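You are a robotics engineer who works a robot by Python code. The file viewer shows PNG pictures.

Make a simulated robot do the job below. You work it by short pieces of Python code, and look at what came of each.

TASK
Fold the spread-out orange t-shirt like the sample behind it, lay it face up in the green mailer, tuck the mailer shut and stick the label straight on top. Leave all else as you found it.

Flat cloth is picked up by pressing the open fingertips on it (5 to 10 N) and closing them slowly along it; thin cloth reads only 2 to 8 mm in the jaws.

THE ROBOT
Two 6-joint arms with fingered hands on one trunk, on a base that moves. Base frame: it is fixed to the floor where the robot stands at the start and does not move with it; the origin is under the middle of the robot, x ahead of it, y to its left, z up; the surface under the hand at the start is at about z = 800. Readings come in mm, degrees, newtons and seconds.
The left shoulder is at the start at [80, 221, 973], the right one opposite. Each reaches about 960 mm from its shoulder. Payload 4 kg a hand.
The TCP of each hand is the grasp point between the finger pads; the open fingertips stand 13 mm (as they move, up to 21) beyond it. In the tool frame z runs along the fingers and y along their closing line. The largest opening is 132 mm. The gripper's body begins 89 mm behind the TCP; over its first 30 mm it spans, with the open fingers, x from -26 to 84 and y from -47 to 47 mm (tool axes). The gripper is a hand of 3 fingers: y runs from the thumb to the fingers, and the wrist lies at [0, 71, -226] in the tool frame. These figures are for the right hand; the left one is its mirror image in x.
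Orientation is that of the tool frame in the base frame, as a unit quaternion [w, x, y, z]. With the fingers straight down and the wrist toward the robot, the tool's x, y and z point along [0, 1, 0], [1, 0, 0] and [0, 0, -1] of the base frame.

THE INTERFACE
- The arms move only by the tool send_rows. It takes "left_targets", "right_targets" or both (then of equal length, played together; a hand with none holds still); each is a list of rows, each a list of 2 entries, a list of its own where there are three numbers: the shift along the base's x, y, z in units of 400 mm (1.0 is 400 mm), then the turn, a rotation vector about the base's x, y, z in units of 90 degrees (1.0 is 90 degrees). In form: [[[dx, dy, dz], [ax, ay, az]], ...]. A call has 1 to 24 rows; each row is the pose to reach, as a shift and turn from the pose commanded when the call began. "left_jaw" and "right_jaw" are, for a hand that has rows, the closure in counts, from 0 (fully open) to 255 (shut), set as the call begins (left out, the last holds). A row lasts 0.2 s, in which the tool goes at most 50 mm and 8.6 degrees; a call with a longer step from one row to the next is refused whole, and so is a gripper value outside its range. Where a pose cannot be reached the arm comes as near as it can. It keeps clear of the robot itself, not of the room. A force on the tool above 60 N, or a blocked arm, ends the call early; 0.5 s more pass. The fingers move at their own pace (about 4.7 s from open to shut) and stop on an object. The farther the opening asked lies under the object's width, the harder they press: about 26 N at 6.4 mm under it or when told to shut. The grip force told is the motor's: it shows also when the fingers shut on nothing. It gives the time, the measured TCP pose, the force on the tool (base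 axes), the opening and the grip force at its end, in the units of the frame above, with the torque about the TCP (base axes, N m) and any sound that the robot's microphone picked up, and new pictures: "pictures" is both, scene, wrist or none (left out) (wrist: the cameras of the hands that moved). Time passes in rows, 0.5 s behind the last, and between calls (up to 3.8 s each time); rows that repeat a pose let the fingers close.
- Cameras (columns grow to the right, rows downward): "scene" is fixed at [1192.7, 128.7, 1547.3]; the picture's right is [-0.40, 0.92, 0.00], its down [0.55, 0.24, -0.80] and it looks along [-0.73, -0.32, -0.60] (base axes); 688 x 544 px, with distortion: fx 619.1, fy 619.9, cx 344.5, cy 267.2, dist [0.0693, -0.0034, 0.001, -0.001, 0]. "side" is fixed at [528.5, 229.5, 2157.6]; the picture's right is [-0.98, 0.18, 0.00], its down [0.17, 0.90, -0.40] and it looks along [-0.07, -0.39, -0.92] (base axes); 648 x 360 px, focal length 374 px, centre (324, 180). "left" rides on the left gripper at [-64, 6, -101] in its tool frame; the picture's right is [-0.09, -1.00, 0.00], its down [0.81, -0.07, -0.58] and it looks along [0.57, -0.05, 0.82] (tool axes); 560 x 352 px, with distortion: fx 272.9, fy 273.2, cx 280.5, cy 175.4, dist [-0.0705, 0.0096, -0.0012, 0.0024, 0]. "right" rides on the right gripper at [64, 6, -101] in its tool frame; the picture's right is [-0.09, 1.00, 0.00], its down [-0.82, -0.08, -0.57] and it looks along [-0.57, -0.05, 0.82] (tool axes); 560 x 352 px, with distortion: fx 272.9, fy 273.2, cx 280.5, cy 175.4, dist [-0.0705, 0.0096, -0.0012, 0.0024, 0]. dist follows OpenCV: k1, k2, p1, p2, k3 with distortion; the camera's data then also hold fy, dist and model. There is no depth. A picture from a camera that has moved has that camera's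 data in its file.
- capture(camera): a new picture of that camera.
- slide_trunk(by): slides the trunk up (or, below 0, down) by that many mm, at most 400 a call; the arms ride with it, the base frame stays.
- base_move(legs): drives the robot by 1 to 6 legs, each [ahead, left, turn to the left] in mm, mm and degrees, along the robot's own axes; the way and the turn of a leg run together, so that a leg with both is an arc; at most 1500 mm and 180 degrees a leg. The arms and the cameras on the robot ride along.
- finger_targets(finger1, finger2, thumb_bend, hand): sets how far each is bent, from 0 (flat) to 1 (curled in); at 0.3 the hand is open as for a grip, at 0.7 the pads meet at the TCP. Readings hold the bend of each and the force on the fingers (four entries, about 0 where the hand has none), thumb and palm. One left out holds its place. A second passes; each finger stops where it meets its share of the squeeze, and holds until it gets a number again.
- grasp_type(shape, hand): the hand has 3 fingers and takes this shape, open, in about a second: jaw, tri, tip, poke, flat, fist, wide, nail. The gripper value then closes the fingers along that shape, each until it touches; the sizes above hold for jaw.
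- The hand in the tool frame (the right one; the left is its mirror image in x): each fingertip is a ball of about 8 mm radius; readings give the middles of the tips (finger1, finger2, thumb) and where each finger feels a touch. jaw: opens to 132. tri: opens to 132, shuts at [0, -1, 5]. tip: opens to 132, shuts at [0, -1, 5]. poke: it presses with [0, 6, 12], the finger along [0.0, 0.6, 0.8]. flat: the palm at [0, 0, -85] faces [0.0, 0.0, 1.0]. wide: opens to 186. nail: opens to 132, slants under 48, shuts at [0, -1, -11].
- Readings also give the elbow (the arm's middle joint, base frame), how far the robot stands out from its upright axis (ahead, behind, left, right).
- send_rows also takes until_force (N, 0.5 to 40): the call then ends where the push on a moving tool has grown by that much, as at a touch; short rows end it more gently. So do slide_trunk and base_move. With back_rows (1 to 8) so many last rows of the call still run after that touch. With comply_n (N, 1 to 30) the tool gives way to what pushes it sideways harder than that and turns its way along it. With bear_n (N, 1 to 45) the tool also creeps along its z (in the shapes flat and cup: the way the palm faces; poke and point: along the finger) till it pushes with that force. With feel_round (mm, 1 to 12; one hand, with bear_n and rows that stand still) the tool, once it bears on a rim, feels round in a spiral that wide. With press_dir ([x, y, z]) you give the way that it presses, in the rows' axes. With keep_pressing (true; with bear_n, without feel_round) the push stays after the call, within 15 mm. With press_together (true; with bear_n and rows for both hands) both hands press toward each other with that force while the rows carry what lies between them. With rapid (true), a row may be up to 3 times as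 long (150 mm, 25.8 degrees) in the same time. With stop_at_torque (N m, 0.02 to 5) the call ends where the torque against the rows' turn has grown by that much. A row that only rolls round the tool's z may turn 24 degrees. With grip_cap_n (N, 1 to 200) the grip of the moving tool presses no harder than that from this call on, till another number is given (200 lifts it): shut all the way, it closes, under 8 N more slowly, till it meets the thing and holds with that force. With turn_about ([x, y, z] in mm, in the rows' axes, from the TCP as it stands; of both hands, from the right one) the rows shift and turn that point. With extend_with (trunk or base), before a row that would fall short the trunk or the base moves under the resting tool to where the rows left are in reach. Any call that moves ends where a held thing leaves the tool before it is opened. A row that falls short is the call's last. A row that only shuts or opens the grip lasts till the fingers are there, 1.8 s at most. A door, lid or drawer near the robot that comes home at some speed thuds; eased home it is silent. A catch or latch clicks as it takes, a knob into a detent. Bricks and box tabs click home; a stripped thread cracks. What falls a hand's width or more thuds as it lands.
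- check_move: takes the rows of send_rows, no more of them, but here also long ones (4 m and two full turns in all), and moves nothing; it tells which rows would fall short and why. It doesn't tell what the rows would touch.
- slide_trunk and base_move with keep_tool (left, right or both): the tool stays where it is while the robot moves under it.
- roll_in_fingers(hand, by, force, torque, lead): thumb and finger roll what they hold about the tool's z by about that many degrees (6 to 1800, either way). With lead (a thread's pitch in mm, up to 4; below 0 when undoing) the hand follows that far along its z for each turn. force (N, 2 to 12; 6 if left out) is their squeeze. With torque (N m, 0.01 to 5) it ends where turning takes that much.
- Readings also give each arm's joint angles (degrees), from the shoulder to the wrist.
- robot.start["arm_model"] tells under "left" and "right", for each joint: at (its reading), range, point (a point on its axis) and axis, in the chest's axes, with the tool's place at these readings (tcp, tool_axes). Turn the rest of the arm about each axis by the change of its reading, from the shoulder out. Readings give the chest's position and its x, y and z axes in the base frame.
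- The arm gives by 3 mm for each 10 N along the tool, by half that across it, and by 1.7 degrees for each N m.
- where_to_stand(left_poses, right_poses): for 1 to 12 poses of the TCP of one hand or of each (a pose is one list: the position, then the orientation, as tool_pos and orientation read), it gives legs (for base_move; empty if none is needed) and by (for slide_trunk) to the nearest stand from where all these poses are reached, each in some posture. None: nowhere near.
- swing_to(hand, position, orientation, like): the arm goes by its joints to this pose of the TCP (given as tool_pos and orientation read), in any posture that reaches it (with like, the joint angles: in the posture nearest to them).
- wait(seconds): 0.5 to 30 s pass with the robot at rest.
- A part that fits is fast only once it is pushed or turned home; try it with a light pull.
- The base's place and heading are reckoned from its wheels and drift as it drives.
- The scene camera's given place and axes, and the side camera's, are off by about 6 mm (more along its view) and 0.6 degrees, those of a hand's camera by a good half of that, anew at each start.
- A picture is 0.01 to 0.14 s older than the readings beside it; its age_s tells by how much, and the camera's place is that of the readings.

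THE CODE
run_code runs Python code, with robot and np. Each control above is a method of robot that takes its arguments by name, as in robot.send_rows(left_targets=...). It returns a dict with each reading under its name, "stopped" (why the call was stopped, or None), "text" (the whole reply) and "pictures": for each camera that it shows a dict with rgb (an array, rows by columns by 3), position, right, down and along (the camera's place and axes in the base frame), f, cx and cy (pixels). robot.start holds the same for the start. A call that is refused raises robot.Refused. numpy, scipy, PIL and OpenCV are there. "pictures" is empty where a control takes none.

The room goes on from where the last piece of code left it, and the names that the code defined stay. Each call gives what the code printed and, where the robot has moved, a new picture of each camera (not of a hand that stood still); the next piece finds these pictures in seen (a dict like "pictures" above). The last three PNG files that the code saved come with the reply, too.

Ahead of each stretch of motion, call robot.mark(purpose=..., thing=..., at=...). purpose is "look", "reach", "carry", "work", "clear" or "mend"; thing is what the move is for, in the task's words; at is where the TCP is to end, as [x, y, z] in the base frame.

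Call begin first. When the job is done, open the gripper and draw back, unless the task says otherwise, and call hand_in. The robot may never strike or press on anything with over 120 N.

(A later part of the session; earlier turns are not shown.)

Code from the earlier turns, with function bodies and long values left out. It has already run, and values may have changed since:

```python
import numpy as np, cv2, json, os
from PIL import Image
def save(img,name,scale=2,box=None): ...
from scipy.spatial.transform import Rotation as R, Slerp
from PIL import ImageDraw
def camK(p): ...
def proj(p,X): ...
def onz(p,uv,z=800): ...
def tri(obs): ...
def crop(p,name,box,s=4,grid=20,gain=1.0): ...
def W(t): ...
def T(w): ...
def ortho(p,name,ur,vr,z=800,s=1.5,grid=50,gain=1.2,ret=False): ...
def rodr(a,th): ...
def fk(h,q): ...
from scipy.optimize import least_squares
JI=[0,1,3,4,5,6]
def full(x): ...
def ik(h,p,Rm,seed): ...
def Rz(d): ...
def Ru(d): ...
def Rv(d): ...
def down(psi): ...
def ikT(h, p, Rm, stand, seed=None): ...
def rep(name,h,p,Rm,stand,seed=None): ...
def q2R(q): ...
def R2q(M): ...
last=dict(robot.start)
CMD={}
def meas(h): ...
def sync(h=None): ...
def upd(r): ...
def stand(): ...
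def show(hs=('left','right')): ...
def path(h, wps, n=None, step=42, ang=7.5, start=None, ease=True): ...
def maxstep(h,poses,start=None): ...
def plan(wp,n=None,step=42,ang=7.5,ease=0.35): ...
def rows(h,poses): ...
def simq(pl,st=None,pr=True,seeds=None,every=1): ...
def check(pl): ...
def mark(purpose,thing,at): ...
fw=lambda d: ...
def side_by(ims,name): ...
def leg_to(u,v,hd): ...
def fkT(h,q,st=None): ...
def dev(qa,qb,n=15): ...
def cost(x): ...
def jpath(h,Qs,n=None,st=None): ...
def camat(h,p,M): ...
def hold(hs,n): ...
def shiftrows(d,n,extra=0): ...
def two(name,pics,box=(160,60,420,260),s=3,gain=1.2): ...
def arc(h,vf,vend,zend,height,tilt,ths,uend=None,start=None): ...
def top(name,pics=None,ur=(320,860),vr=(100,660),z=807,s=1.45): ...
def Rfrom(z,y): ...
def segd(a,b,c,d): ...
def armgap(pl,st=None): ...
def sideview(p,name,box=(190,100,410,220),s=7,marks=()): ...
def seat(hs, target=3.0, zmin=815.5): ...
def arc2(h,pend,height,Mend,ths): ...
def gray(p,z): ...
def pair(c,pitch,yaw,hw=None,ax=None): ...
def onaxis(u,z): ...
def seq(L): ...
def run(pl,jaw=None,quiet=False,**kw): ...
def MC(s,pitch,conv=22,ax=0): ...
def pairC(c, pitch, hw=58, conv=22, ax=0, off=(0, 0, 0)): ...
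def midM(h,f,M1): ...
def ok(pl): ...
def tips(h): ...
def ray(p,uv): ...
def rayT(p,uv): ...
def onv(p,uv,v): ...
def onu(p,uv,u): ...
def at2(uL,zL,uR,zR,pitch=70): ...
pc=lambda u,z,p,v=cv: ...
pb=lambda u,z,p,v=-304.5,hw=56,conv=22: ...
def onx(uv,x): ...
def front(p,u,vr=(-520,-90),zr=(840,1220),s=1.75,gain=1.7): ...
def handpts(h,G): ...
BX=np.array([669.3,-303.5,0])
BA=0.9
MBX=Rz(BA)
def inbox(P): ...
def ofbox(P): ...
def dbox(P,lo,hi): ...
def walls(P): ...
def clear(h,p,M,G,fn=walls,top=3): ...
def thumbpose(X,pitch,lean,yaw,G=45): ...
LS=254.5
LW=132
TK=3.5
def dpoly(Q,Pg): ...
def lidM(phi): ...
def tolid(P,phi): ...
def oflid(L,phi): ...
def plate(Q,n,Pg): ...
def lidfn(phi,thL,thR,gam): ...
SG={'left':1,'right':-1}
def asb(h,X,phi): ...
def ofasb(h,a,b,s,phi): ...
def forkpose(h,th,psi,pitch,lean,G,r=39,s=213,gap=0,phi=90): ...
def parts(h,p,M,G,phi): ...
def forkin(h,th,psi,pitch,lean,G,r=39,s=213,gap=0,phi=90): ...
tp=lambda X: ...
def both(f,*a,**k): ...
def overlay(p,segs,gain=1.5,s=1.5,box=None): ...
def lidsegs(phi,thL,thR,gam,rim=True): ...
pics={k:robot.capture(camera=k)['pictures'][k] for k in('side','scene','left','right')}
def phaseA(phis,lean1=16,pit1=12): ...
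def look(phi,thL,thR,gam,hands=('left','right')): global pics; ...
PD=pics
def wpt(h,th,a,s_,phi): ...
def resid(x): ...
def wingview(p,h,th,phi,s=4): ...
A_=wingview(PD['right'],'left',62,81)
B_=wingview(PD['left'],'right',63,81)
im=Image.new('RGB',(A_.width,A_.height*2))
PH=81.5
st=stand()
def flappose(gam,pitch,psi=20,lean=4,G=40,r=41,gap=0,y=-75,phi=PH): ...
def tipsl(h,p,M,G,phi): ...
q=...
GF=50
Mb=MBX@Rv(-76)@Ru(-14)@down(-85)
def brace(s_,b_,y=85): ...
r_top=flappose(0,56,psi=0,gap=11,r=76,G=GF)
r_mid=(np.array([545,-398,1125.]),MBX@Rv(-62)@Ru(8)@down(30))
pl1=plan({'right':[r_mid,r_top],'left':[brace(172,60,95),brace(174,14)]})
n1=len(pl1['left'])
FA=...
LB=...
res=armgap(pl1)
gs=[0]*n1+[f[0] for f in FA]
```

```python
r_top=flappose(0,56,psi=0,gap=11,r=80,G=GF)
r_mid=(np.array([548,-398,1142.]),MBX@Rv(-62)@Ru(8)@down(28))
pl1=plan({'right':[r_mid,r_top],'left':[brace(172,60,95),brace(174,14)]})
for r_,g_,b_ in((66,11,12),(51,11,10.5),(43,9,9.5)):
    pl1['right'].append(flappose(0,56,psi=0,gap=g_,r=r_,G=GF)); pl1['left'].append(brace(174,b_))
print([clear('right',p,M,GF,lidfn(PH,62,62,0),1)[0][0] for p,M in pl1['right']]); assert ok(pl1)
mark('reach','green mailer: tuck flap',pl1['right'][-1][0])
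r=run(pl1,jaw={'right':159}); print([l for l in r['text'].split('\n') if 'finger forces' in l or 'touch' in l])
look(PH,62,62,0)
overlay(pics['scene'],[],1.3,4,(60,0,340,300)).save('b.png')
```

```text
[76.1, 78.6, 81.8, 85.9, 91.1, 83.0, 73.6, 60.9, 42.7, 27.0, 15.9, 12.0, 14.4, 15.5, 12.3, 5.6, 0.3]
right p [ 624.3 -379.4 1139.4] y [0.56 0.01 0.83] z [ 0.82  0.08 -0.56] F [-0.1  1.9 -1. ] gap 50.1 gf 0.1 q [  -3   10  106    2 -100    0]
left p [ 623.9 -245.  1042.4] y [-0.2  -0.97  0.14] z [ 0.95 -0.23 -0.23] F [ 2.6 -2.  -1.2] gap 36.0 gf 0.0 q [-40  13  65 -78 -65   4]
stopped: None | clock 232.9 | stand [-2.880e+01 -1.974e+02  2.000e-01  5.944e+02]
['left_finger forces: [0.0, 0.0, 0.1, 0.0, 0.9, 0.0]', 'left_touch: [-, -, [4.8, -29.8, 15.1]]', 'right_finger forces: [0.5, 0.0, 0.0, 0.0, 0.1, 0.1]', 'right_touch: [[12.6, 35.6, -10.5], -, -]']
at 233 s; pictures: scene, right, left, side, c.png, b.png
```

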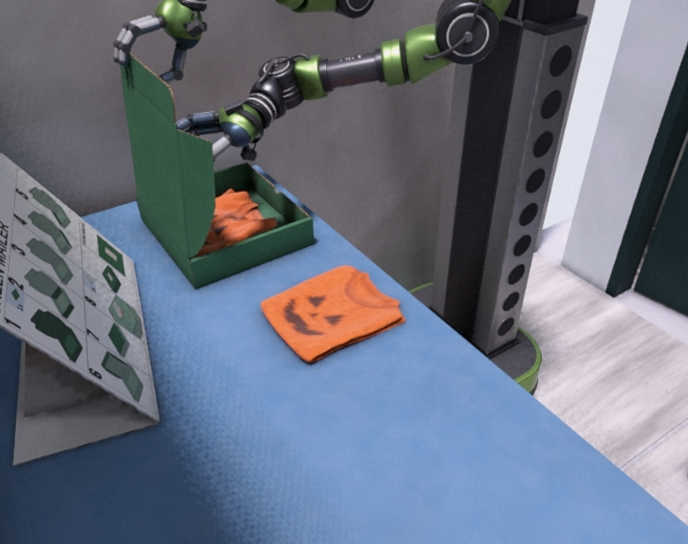

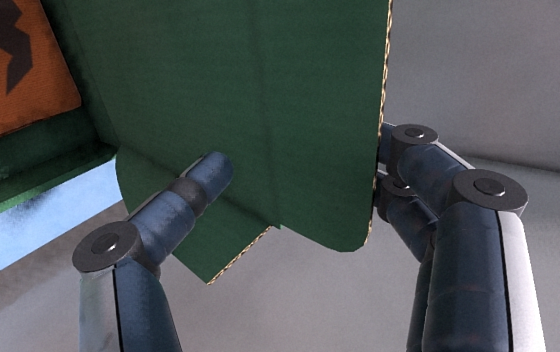

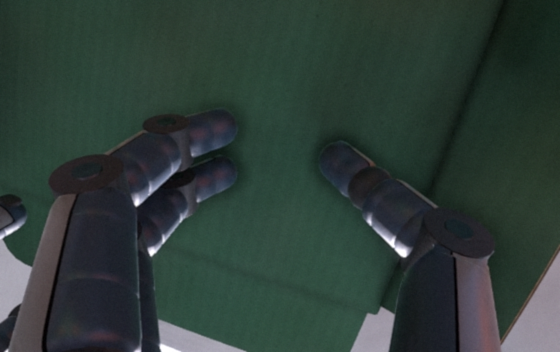

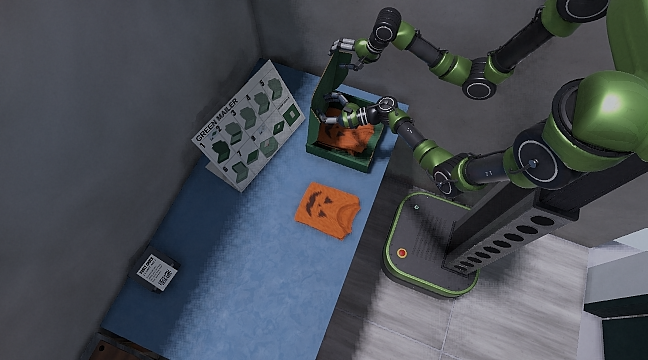

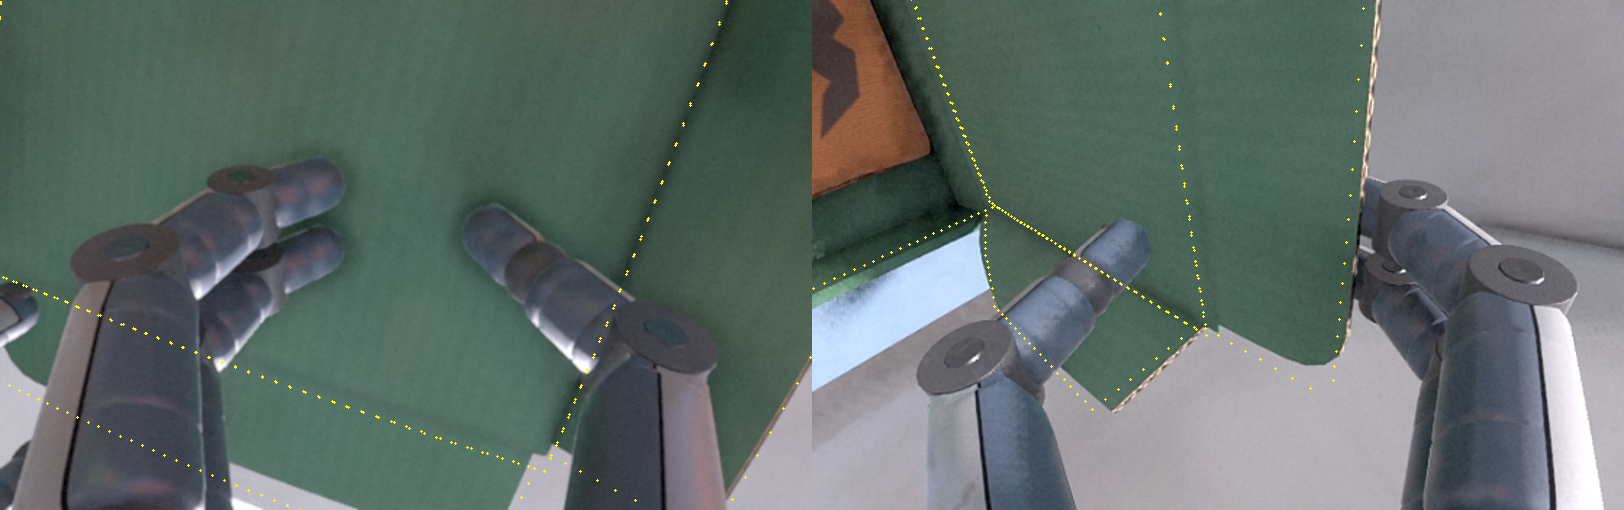

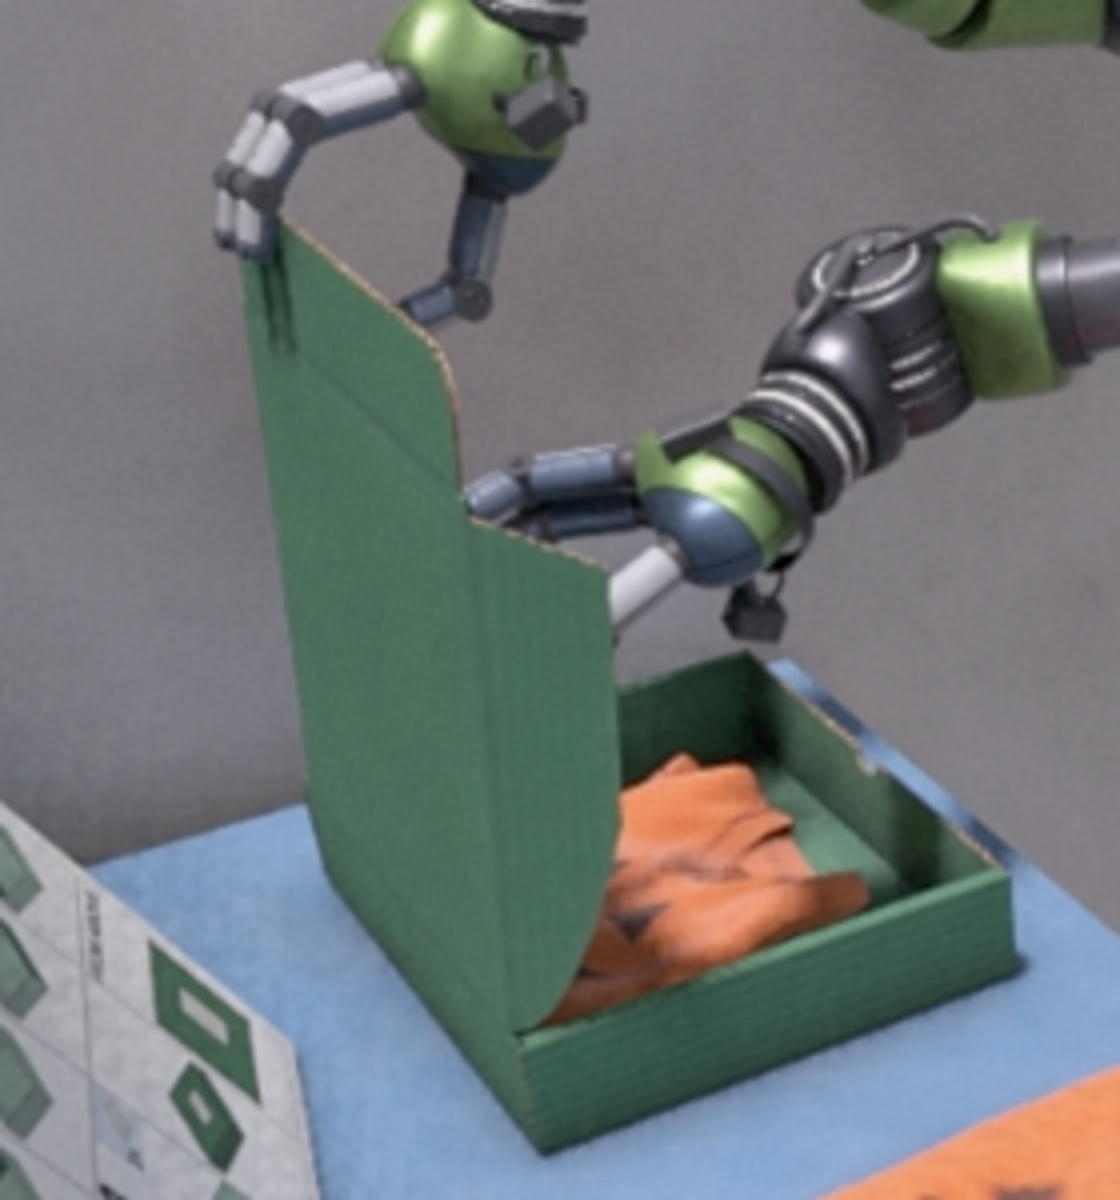

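```python
FA=[(4,56,3,42),(16,56,0,42),(31,56,0,41),(47,56,0,41),(63,55,0,40),(79,54,0,39),(93,53,0,38),(103,52,0,37)]
LB=[(174,11,85),(174,12.5,85),(174,13,85),(174,13,85),(174,13,85),(173,13,85),(170,14,85),(166,16,85)]
pl2={'right':[flappose(g,pi,psi=0,gap=gap,r=r_,G=GF) for g,pi,gap,r_ in FA],'left':[brace(*lb) for lb in LB]}
assert ok(pl2)
mark('work','green mailer: fold the tuck flap in',pl2['right'][-1][0])
r=run(pl2); print([l for l in r['text'].split('\n') if 'finger forces' in l or 'touch' in l])
look(PH,62,62,103)
overlay(pics['scene'],[],1.3,4,(60,0,340,300)).save('b.png')
```

```text
right p [ 569.7 -380.1 1093.9] y [0.62 0.   0.79] z [ 0.78  0.08 -0.62] F [0.4 1.6 2. ] gap 49.5 gf 0.1 q [  -3    2  110    3 -100    0]
left p [ 618.6 -244.6 1033.9] y [-0.2  -0.97  0.14] z [ 0.95 -0.23 -0.23] F [ 2.4 -1.8 -0.5] gap 36.9 gf 0.0 q [-40  13  64 -79 -65   6]
stopped: None | clock 235.1 | stand [-2.940e+01 -1.972e+02  2.000e-01  5.944e+02]
['left_finger forces: [0.0, 2.0, 0.0, 0.0, 0.1, 0.0]', 'left_touch: [-, [15.6, 25.0, 14.3], -]', 'right_finger forces: [2.6, 0.0, 0.1, 0.0, 0.0, 0.0]', 'right_touch: [[13.3, 45.0, -40.1], -, -]']
at 235 s; pictures: scene, right, left, side, c.png, b.png
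```

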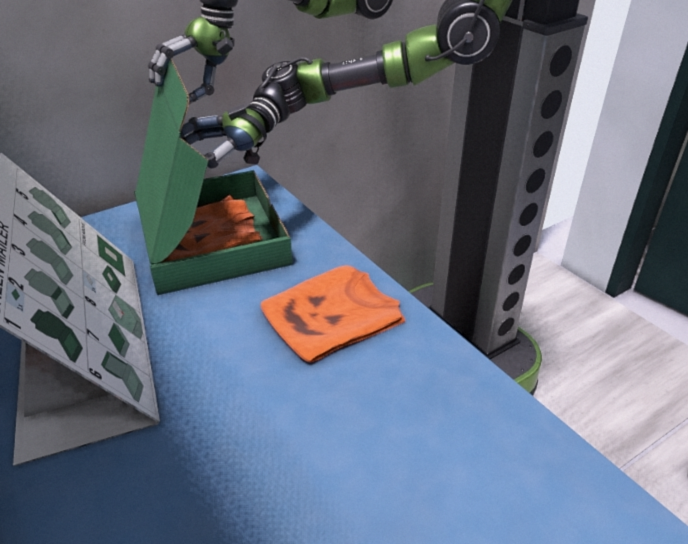

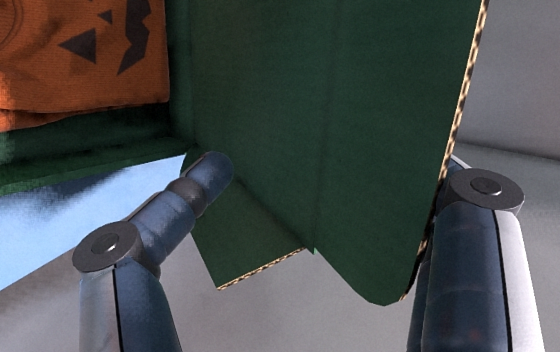

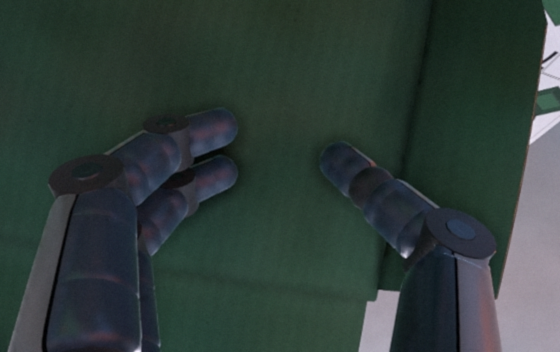

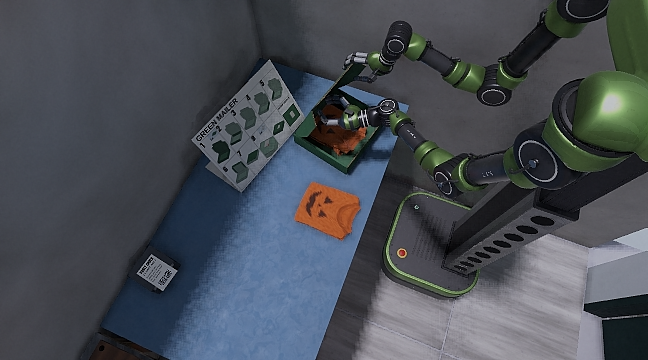

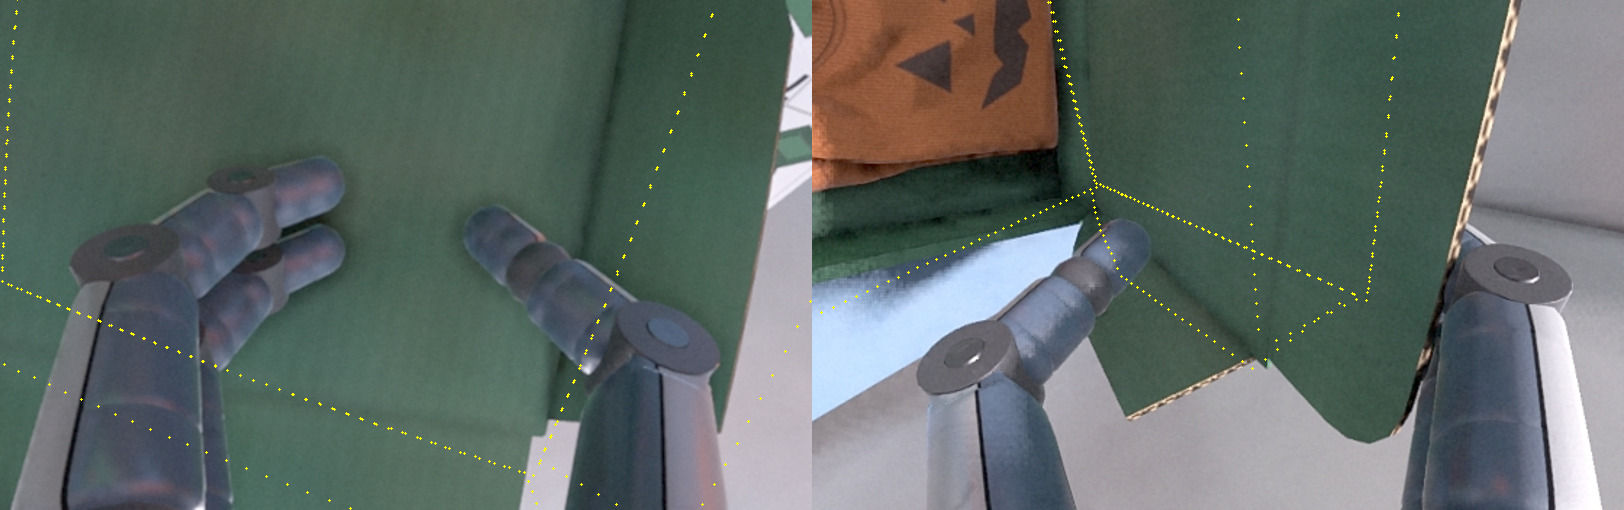

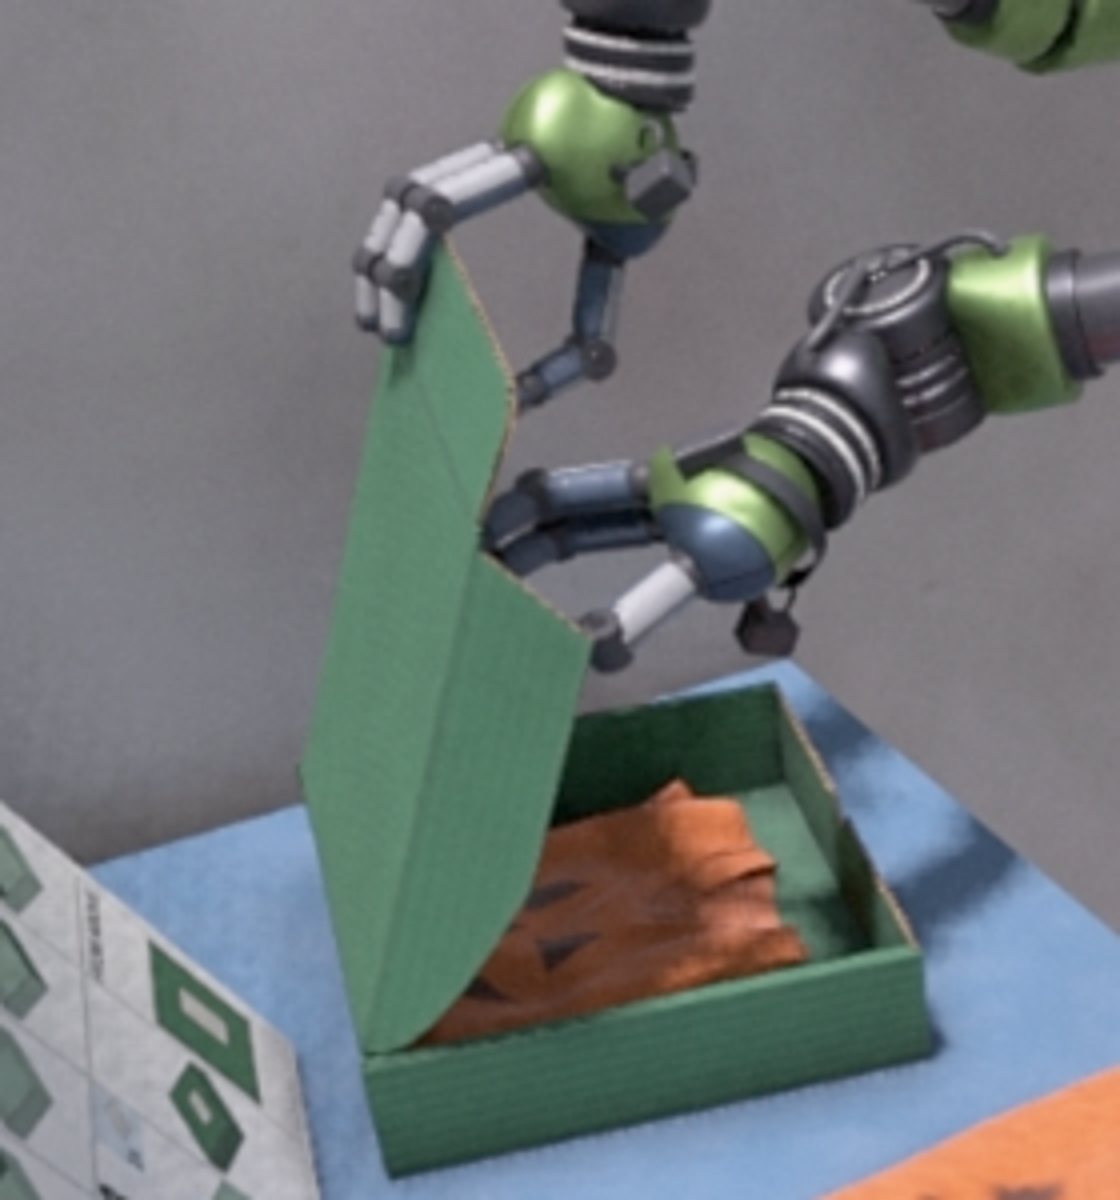

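```python
PE=pics
side_by([ortho(p['side'],None,(350,850),(-540,-40),865,1.5,50,1.7,True) for p in(PD,PE)],'a.png')
side_by([ortho(p['scene'],None,(350,850),(-540,-40),801,1.5,50,1.4,True) for p in(PD,PE)],'b.png')
for nm,a,b,z in(('BL',(195.3,288.5),(157.3,293.5),801),('FL',(314,243.5),(292.5,263),801),('FRtop',(246.5,162.5),(254,170.5),865),('FLtop',(312,218),(289.5,237),865)):
    print(nm,T(onz(PD['scene'],a,z)).round(0),T(onz(PE['scene'],b,z)).round(0))
crop(PE['right'],'c.png',(0,0,560,352),2.7,20,1.8)
```

```text
BL [ 654. -179.  801.] [ 718. -205.  801.]
FL [ 388. -177.  801.] [ 460. -144.  801.]
FRtop [ 388. -468.  865.] [ 392. -424.  865.]
FLtop [ 390. -178.  865.] [ 463. -144.  865.]
at 235 s; pictures: a.png, b.png, c.png
```

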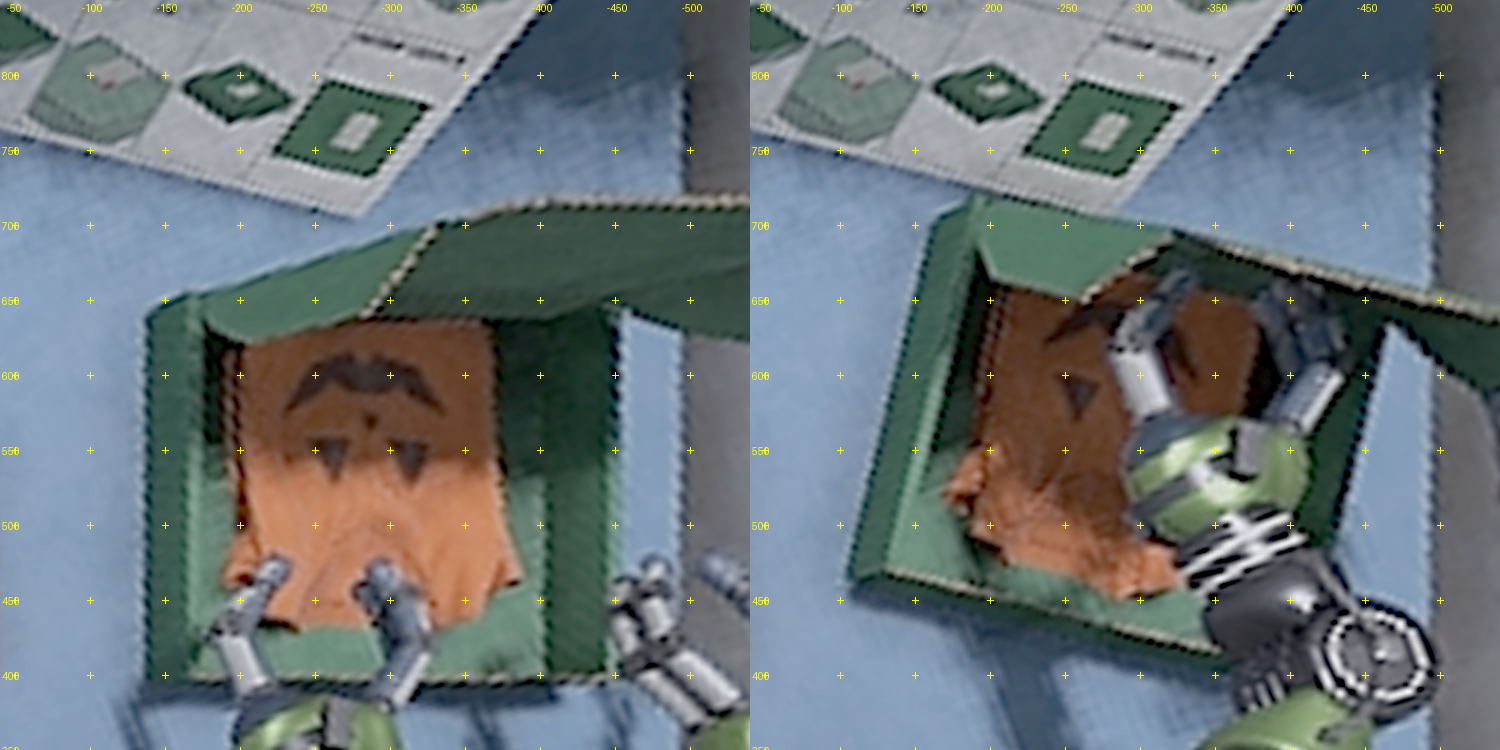

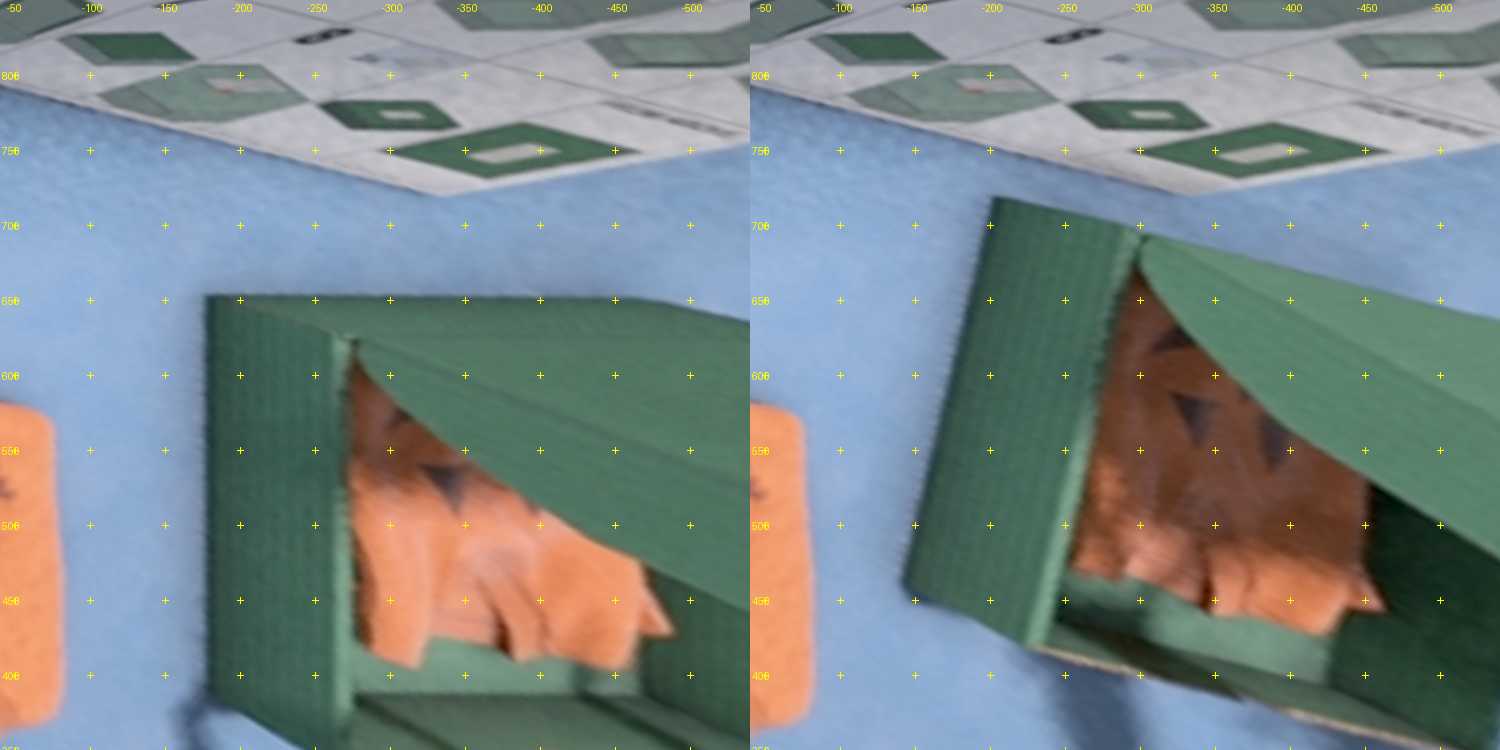

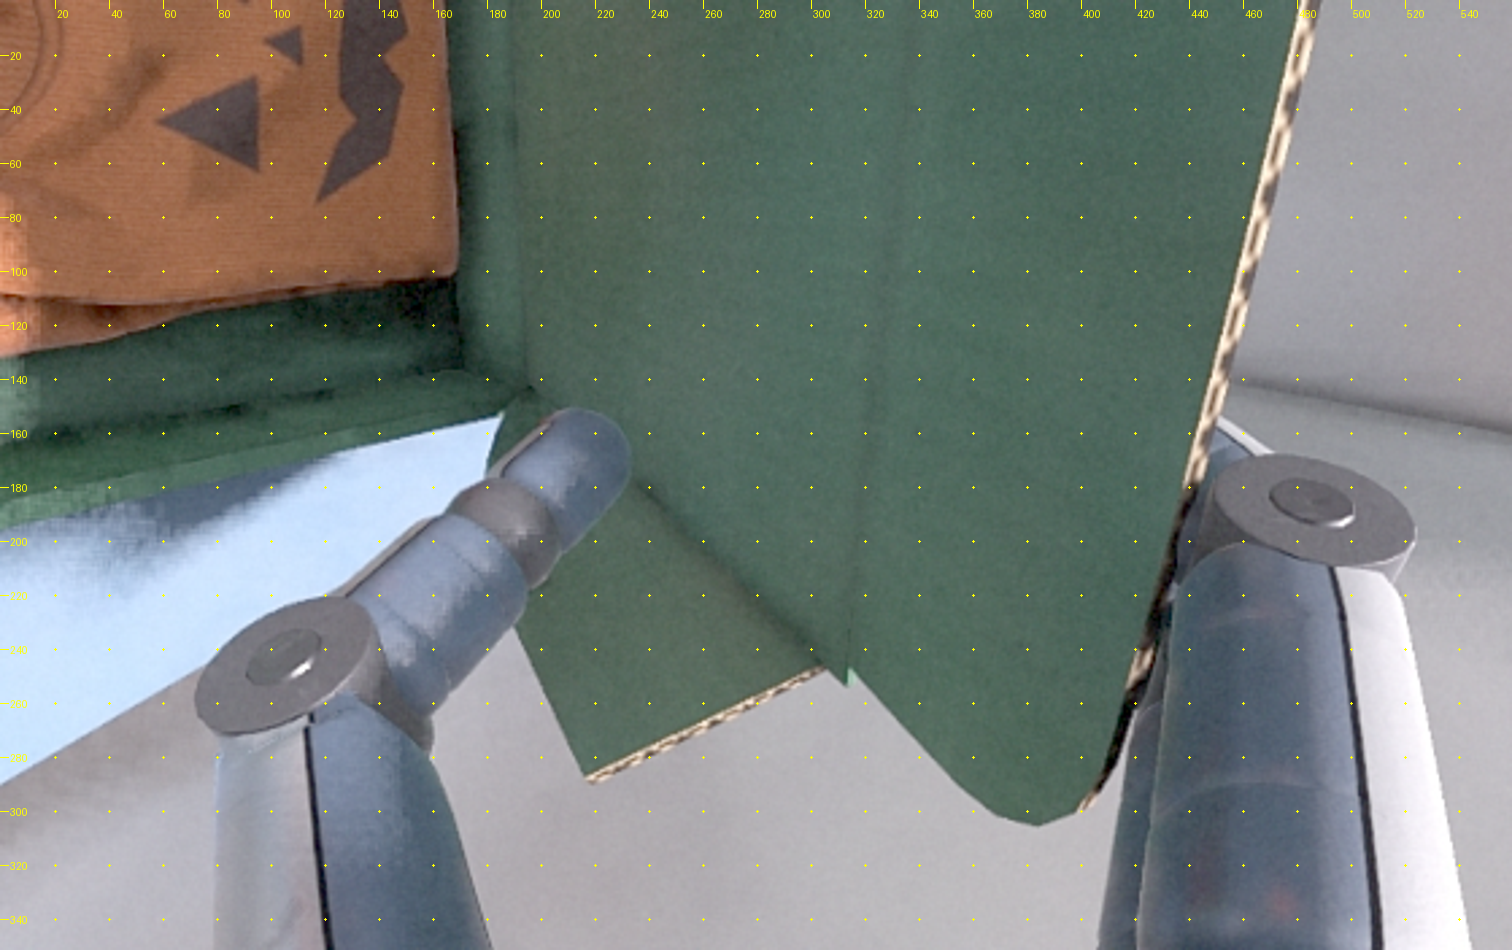

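```python
BX0=BX.copy(); BA0=BA
def setbox(u,v,a):
    global BX,BA,MBX
    BX=np.array([u,v,0.]); BA=a; MBX=Rz(a)
cb=np.array([(3,145,0),(-257,145,0),(-257,-145,0)],float); old=ofbox(cb); new=old+np.array([(64,-26,0),(72.5,33.5,0),(4,44,0)])
f=least_squares(lambda x:((cb@Rz(x[2]).T+[x[0],x[1],0])-new)[:,:2].ravel(),[700,-320,-12]); print(f.x.round(1),f.fun.round(1)); xb=f.x
def fpt(gam,r_,y,phi): g=np.radians(gam); return oflid((LS+r_*np.cos(g),y,r_*np.sin(g)),phi)
def linedist(p,A,B,uv):
    c,v=ray(p,uv); c=T(c); v=T(v[0]); n=np.cross(v,B-A); return (A-c)@n/np.linalg.norm(n)
def ptres(p,X,uv):
    c,v=ray(p,uv); c=T(c); v=T(v[0]); d=X-c; return d-v*(d@v)
def resid(x):
    setbox(*x[:3]); phi,gam=x[3:5]; o=[(x[0]-xb[0])/2,(x[1]-xb[1])/2,(x[2]-xb[2])*3]
    for cam,X,uv in(('right',oflid((LS,-LW,0),phi),(313,252)),('right',wpt('right',63,53,227,phi),(216,288)),('right',oflid((0,-LW,0),phi),(195,143)),('left',oflid((LS,LW,0),phi),(375,300)),('left',wpt('left',62,53,227,phi),(499,297))):
        o+=list(ptres(PE[cam],X,uv))
    for uv in((480,0),(438,180),(409,280)): o.append(linedist(PE['right'],fpt(gam,57,-100,phi),fpt(gam,57,100,phi),uv))
    return o
f=least_squares(resid,[*xb,70,10]); print(f.x.round(1),np.round(f.fun,1)); resid(f.x); PH,GA=f.x[3:5]
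sync()
print(tipsl('right',*CMD['right'],49.5,PH),tipsl('left',*CMD['left'],37,PH))
print(clear('right',*CMD['right'],49.5,lidfn(PH,62,62,GA)),clear('left',*CMD['left'],37,lidfn(PH,62,62,GA)))
side_by([overlay(PE[k],lidsegs(PH,62,62,GA),s=1.45) for k in('left','right')],'c.png')
```

```text
[ 700.6 -325.3  -12.7] [ 1.4 -0.  -0.8  1.7 -0.6 -1.7]
[ 695.  -325.3  -12.8   68.3    5.8] [-2.8  0.  -0.2 -0.4  0.1 -0.7 -0.   2.8 -3.6  1.8  2.   0.2 -1.1 -1.8
  2.4  1.1 -3.1  2.7  0.3 -0.2 -0.1]
{'f2': [262, -87, -15], 'f1': [265, -64, -9], 'th': [231, -85, 45]} {'f2': [199, 37, 11], 'f1': [180, 34, 25], 'th': [183, 89, 23]}
[(-7.8, 'flap', 'f1m'), (3.9, 'lid', 'f1d'), (41.7, 'Rwing', 'f2d')] [(3.4, 'lid', 'f2d'), (40.1, 'flap', 'f2m'), (40.8, 'Lwing', 'td')]
at 235 s; pictures: c.png
```

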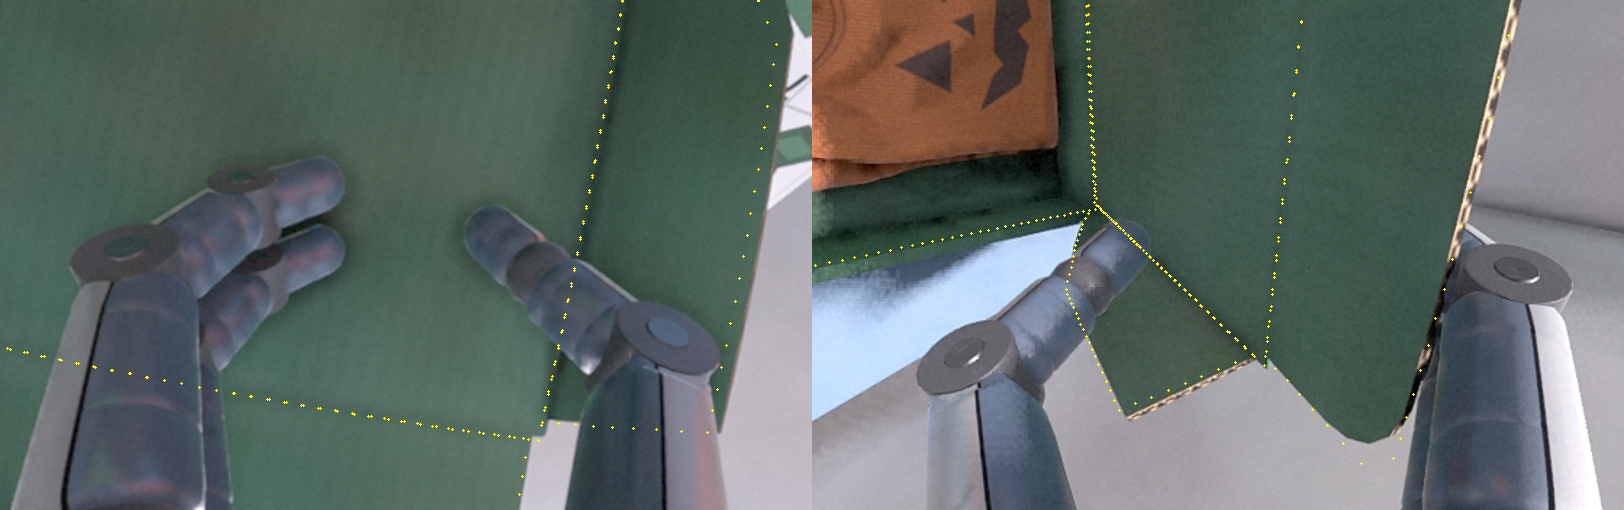

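```python
_hp=handpts
def handpts(h,G):
    P_,R_,N_=_hp(h,G); return P_,np.maximum(R_,9.7),N_
def gamof(h,p,M,G,phi):
    Pt,Rr_,N=handpts(h,G); idx=[i for i,n in enumerate(N) if n[0]=='f']; Pw=p+Pt[idx]@M.T
    g=150
    while g>-10 and (lidfn(phi,62,62,g)(Pw)['flap']-Rr_[idx]).min()<0: g-=1   # skip any overlap from the far side
    while g>-10 and (lidfn(phi,62,62,g-1)(Pw)['flap']-Rr_[idx]).min()>=0: g-=1
    return g
def tfork(phi,ab,G,st_,bt,y=-72,lean=4):
    M=MBX@Rv(-ab)@Ru(lean)@down(0); return oflid((st_,y,bt),phi)-M@[0,-G/2-9,4],M
FK=[(69,55,49,236,43),(71,60,45,241,37),(73,66,40,245,29),(76,73,36,246,20),(79,80,36,245,13),(81,86,36,243,11),(83,92,36,240,11),(84.5,97,36,235,11),(85.5,101,36,229,11),(86,103,36,222,12),(86,103,36,216,16),(86,103,36,211,21),(86,103,36,206,25),(86,103,36,201,26),(86,103,36,197,26)]
q=np.array(last['right_joint angles'],float)
for phi,ab,G_,s_,b_ in FK:
    p,M=tfork(phi,ab,G_,s_,b_); g=gamof('right',p,M,G_,phi); q,e,m,pts=ikT('right',p,M,st,q)
    Pt,Rr_,N=handpts('right',G_); d=lidfn(phi,62,62,g)(p+Pt@M.T); ti=[i for i,n in enumerate(N) if n[0]=='t']
    print(phi,ab,'gam',g,tipsl('right',p,M,G_,phi)['f1'],'thumb-flap %.0f'%(d['flap']-Rr_)[ti].min(),'wing %.0f'%(d['Rwing']-Rr_).min(),q[JI].round().astype(int),pts[5].round().astype(int))
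```

```text
69 55 gam 13 [273, -60, -12] thumb-flap 37 wing 46 [ -9   2 110  -3 -97  18] [ 429 -355 1289]
71 60 gam 15 [282, -60, -10] thumb-flap 30 wing 50 [-10   1 111  -5 -92  18] [ 421 -354 1286]
73 66 gam 15 [288, -60, -9] thumb-flap 21 wing 54 [-10   0 111  -7 -85  19] [ 414 -352 1278]
76 73 gam 19 [291, -60, -7] thumb-flap 12 wing 54 [-10  -1 109 -10 -76  19] [ 413 -352 1262]
79 80 gam 23 [294, -60, -6] thumb-flap 6 wing 52 [-10  -1 106 -13 -67  20] [ 414 -352 1242]
81 86 gam 31 [295, -60, -1] thumb-flap 6 wing 51 [-10  -2 103 -16 -58  22] [ 412 -351 1219]
83 92 gam 42 [293, -60, 6] thumb-flap 9 wing 51 [-10  -2  99 -20 -48  26] [ 410 -351 1194]
84.5 97 gam 53 [288, -60, 12] thumb-flap 13 wing 51 [-10  -2  95 -26 -40  31] [ 409 -351 1169]
85.5 101 gam 64 [282, -60, 17] thumb-flap 18 wing 51 [-10  -2  91 -32 -34  37] [ 410 -351 1147]
86 103 gam 74 [274, -60, 20] thumb-flap 25 wing 49 [-10  -2  88 -37 -30  41] [ 410 -351 1132]
86 103 gam 89 [268, -60, 24] thumb-flap 29 wing 48 [-10  -2  87 -38 -29  43] [ 406 -350 1126]
86 103 gam 99 [263, -60, 29] thumb-flap 30 wing 48 [-11  -2  87 -40 -29  45] [ 402 -349 1120]
86 103 gam 108 [258, -60, 33] thumb-flap 29 wing 49 [-11  -3  86 -41 -28  46] [ 398 -348 1115]
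86 103 gam 116 [253, -60, 34] thumb-flap 27 wing 49 [-11  -3  85 -42 -28  48] [ 397 -348 1110]
86 103 gam 123 [249, -60, 34] thumb-flap 24 wing 48 [-11  -3  84 -43 -27  49] [ 398 -348 1106]
at 235 s; pictures: none, as the robot has not moved
```

```python
def cupM(h,ab,psi=30,lean=10): sg=SG[h]; return MBX@Rv(-ab)@Ru(-sg*lean)@down(-sg*psi)
def cupat(h,a,b,s_,phi,ab,G,psi=30,lean=10):
    M=cupM(h,ab,psi,lean); return ofasb(h,a,b,s_,phi)-M@[0,-G/2-9,4],M
GC=50
pL,ML=CMD['left']
wait_L=cupat('left',100,32,200,80,52,GC)
mL=Slerp([0,1],R.from_matrix([ML,wait_L[1]]))
wpL=[(pL+[-55,35,0],mL(0.12).as_matrix()),(pL+[-62,135,15],mL(0.45).as_matrix()),wait_L]
FK2=[(68.5,53.5,49,233,44)]+FK[:13]
pl3={'right':[tfork(*x,y=-85+13*min(1,(i+1)/5)) for i,x in enumerate(FK2)],'left':plan({'left':wpL},n=len(FK2),ease=0.2)['left']}
print(len(pl3['left']),len(pl3['right']),[round(maxstep(h,pl3[h]),2) for h in SG]); res=armgap(pl3); print(ok(pl3))
gs=[gamof('right',p,M,x[2],x[0]) for x,(p,M) in zip(FK2,pl3['right'])]; print(gs)
print([clear('left',p,M,45,lidfn(x[0],62,62,g),1)[0][:2] for x,g,(p,M) in zip(FK2,gs,pl3['left'])])
print(res['left'][-1][0].round(),pl3['right'][0][0]-CMD['right'][0])
```

```text
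14 14 [np.float64(0.68), np.float64(1.6)]
arm gap [ 69  80  92 103 121 139 142 143 145 145 148 142 141 148] {'right': 'err 0 marg 17 low 1115', 'left': 'err 0 marg 29 low 1103'}
True
[13, 13, 15, 15, 19, 23, 31, 42, 53, 64, 74, 89, 99, 108]
[(24.4, 'lid'), (46.6, 'lid'), (52.6, 'Lwing'), (55.0, 'Lwing'), (64.5, 'Lwing'), (69.0, 'Lwing'), (76.8, 'Lwing'), (77.7, 'Lwing'), (69.8, 'Lwing'), (56.5, 'Lwing'), (41.6, 'Lwing'), (23.8, 'Lwing'), (14.6, 'Lwing'), (27.3, 'Lwing')]
[-10.  21.   0.  82. -10. -86. -32.] [ 0.11067173 -1.60507543  3.56393951]
at 235 s; pictures: scene, side
```

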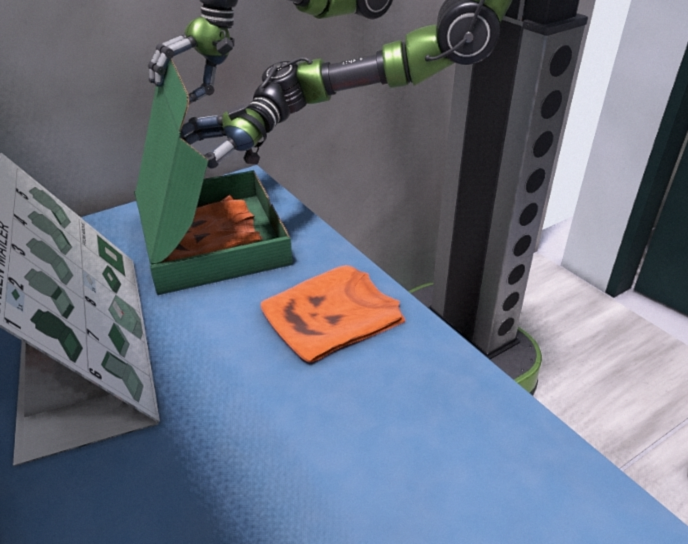

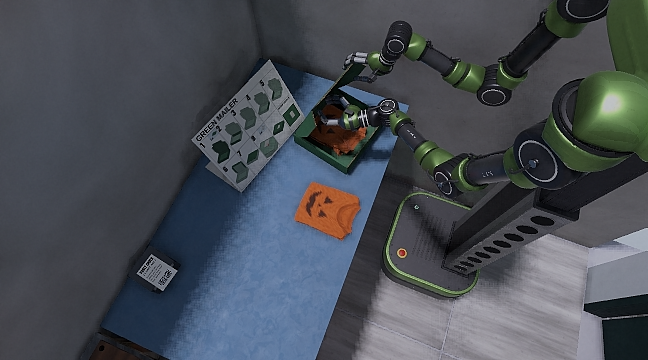

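```python
GF=49.5
FK2=[(68.5,54,233,44),(69.5,57,236,42),(71,62,239,37),(73,68,240,29),(76,75,239,20),(79,82,237,13),(81.5,88,234,11),(83.5,94,229,11),(85,99,223,11),(86,102,216,11),(86,103,209,13),(86,103,203,16),(86,103,199,20)]
def tfork2(phi,ab,s_,b_,f):
    M=Rz((1-f)*13.7)@MBX@Rv(-ab)@Ru(4)@down(0); return oflid((s_,-85+13*f,b_),phi)-M@[0,-GF/2-9,4],M
wpL=[(pL+[-58,40,0],mL(0.12).as_matrix()),(pL+[-62,150,15],mL(0.45).as_matrix()),wait_L]
RR=[tfork2(*x,min(1,(i+1)/5)) for i,x in enumerate(FK2)]
pl3={'right':RR,'left':plan({'left':wpL},n=len(FK2),ease=0.15)['left']}
print(len(pl3['left']),len(RR),[round(maxstep(h,pl3[h]),2) for h in SG]); res=armgap(pl3); good=ok(pl3)
gs=[gamof('right',p,M,GF,x[0]) for x,(p,M) in zip(FK2,RR)]; print(gs,[tipsl('right',p,M,GF,x[0])['f1'] for x,(p,M) in zip(FK2,RR)])
cl=[clear('left',p,M,45,lidfn(x[0],62,62,g),1)[0][0] for x,g,(p,M) in zip(FK2,gs,pl3['left'])]; print(cl)
assert good and min(cl)>12 and len(pl3['left'])==len(RR) and max(maxstep(h,pl3[h]) for h in SG)<=1
mark('mend','green mailer: fold the tuck flap in',RR[-1][0])
r=run(pl3,jaw={'left':159}); print([l for l in r['text'].split('\n') if 'finger forces' in l or 'touch' in l])
look(86,62,62,gs[-1])
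overlay(pics['scene'],[],1.3,4,(60,0,340,300)).save('b.png')
```

```text
13 13 [np.float64(0.82), np.float64(0.89)]
arm gap [ 71  87  99 117 138 156 156 157 154 154 149 145 148] {'right': 'err 0 marg 17 low 1115', 'left': 'err 0 marg 29 low 1103'}
[16, 15, 14, 13, 14, 20, 31, 44, 56, 68, 76, 88, 96] [[270, -63, -9], [276, -63, -10], [285, -62, -11], [292, -61, -12], [297, -60, -12], [300, -60, -9], [299, -60, -1], [295, -60, 8], [289, -60, 15], [282, -60, 20], [275, -60, 23], [269, -60, 26], [265, -60, 30]]
[28.0, 50.2, 51.8, 57.6, 59.1, 73.6, 81.7, 78.6, 67.7, 52.7, 32.4, 17.4, 27.3]
right p [ 634.2 -384.9 1099.3] y [-0.23  0.05  0.97] z [ 0.96 -0.14  0.23] F [-4.2  1.6  7.4] gap 50.1 gf 0.1 q [-11  -2  86 -42 -28  47]
left p [ 691.5 -102.9 1085.7] y [ 0.35 -0.59  0.73] z [ 0.72 -0.34 -0.61] F [ 1.3 -0.8 -0.6] gap 49.5 gf 0.1 q [-11  21  82 -10 -85 -31]
stopped: None | clock 239.3 | stand [-3.090e+01 -1.965e+02  2.000e-01  5.945e+02]
['left_finger forces: [0.1, 0.0, 0.0, 0.1, 0.0, 0.0]', 'right_finger forces: [4.9, 3.7, 0.0, 0.0, 0.1, 0.0]', 'right_touch: [[11.8, 29.1, 1.2], [-10.5, 27.5, 0.9], -]']
at 239 s; pictures: scene, right, left, side, c.png, b.png
```

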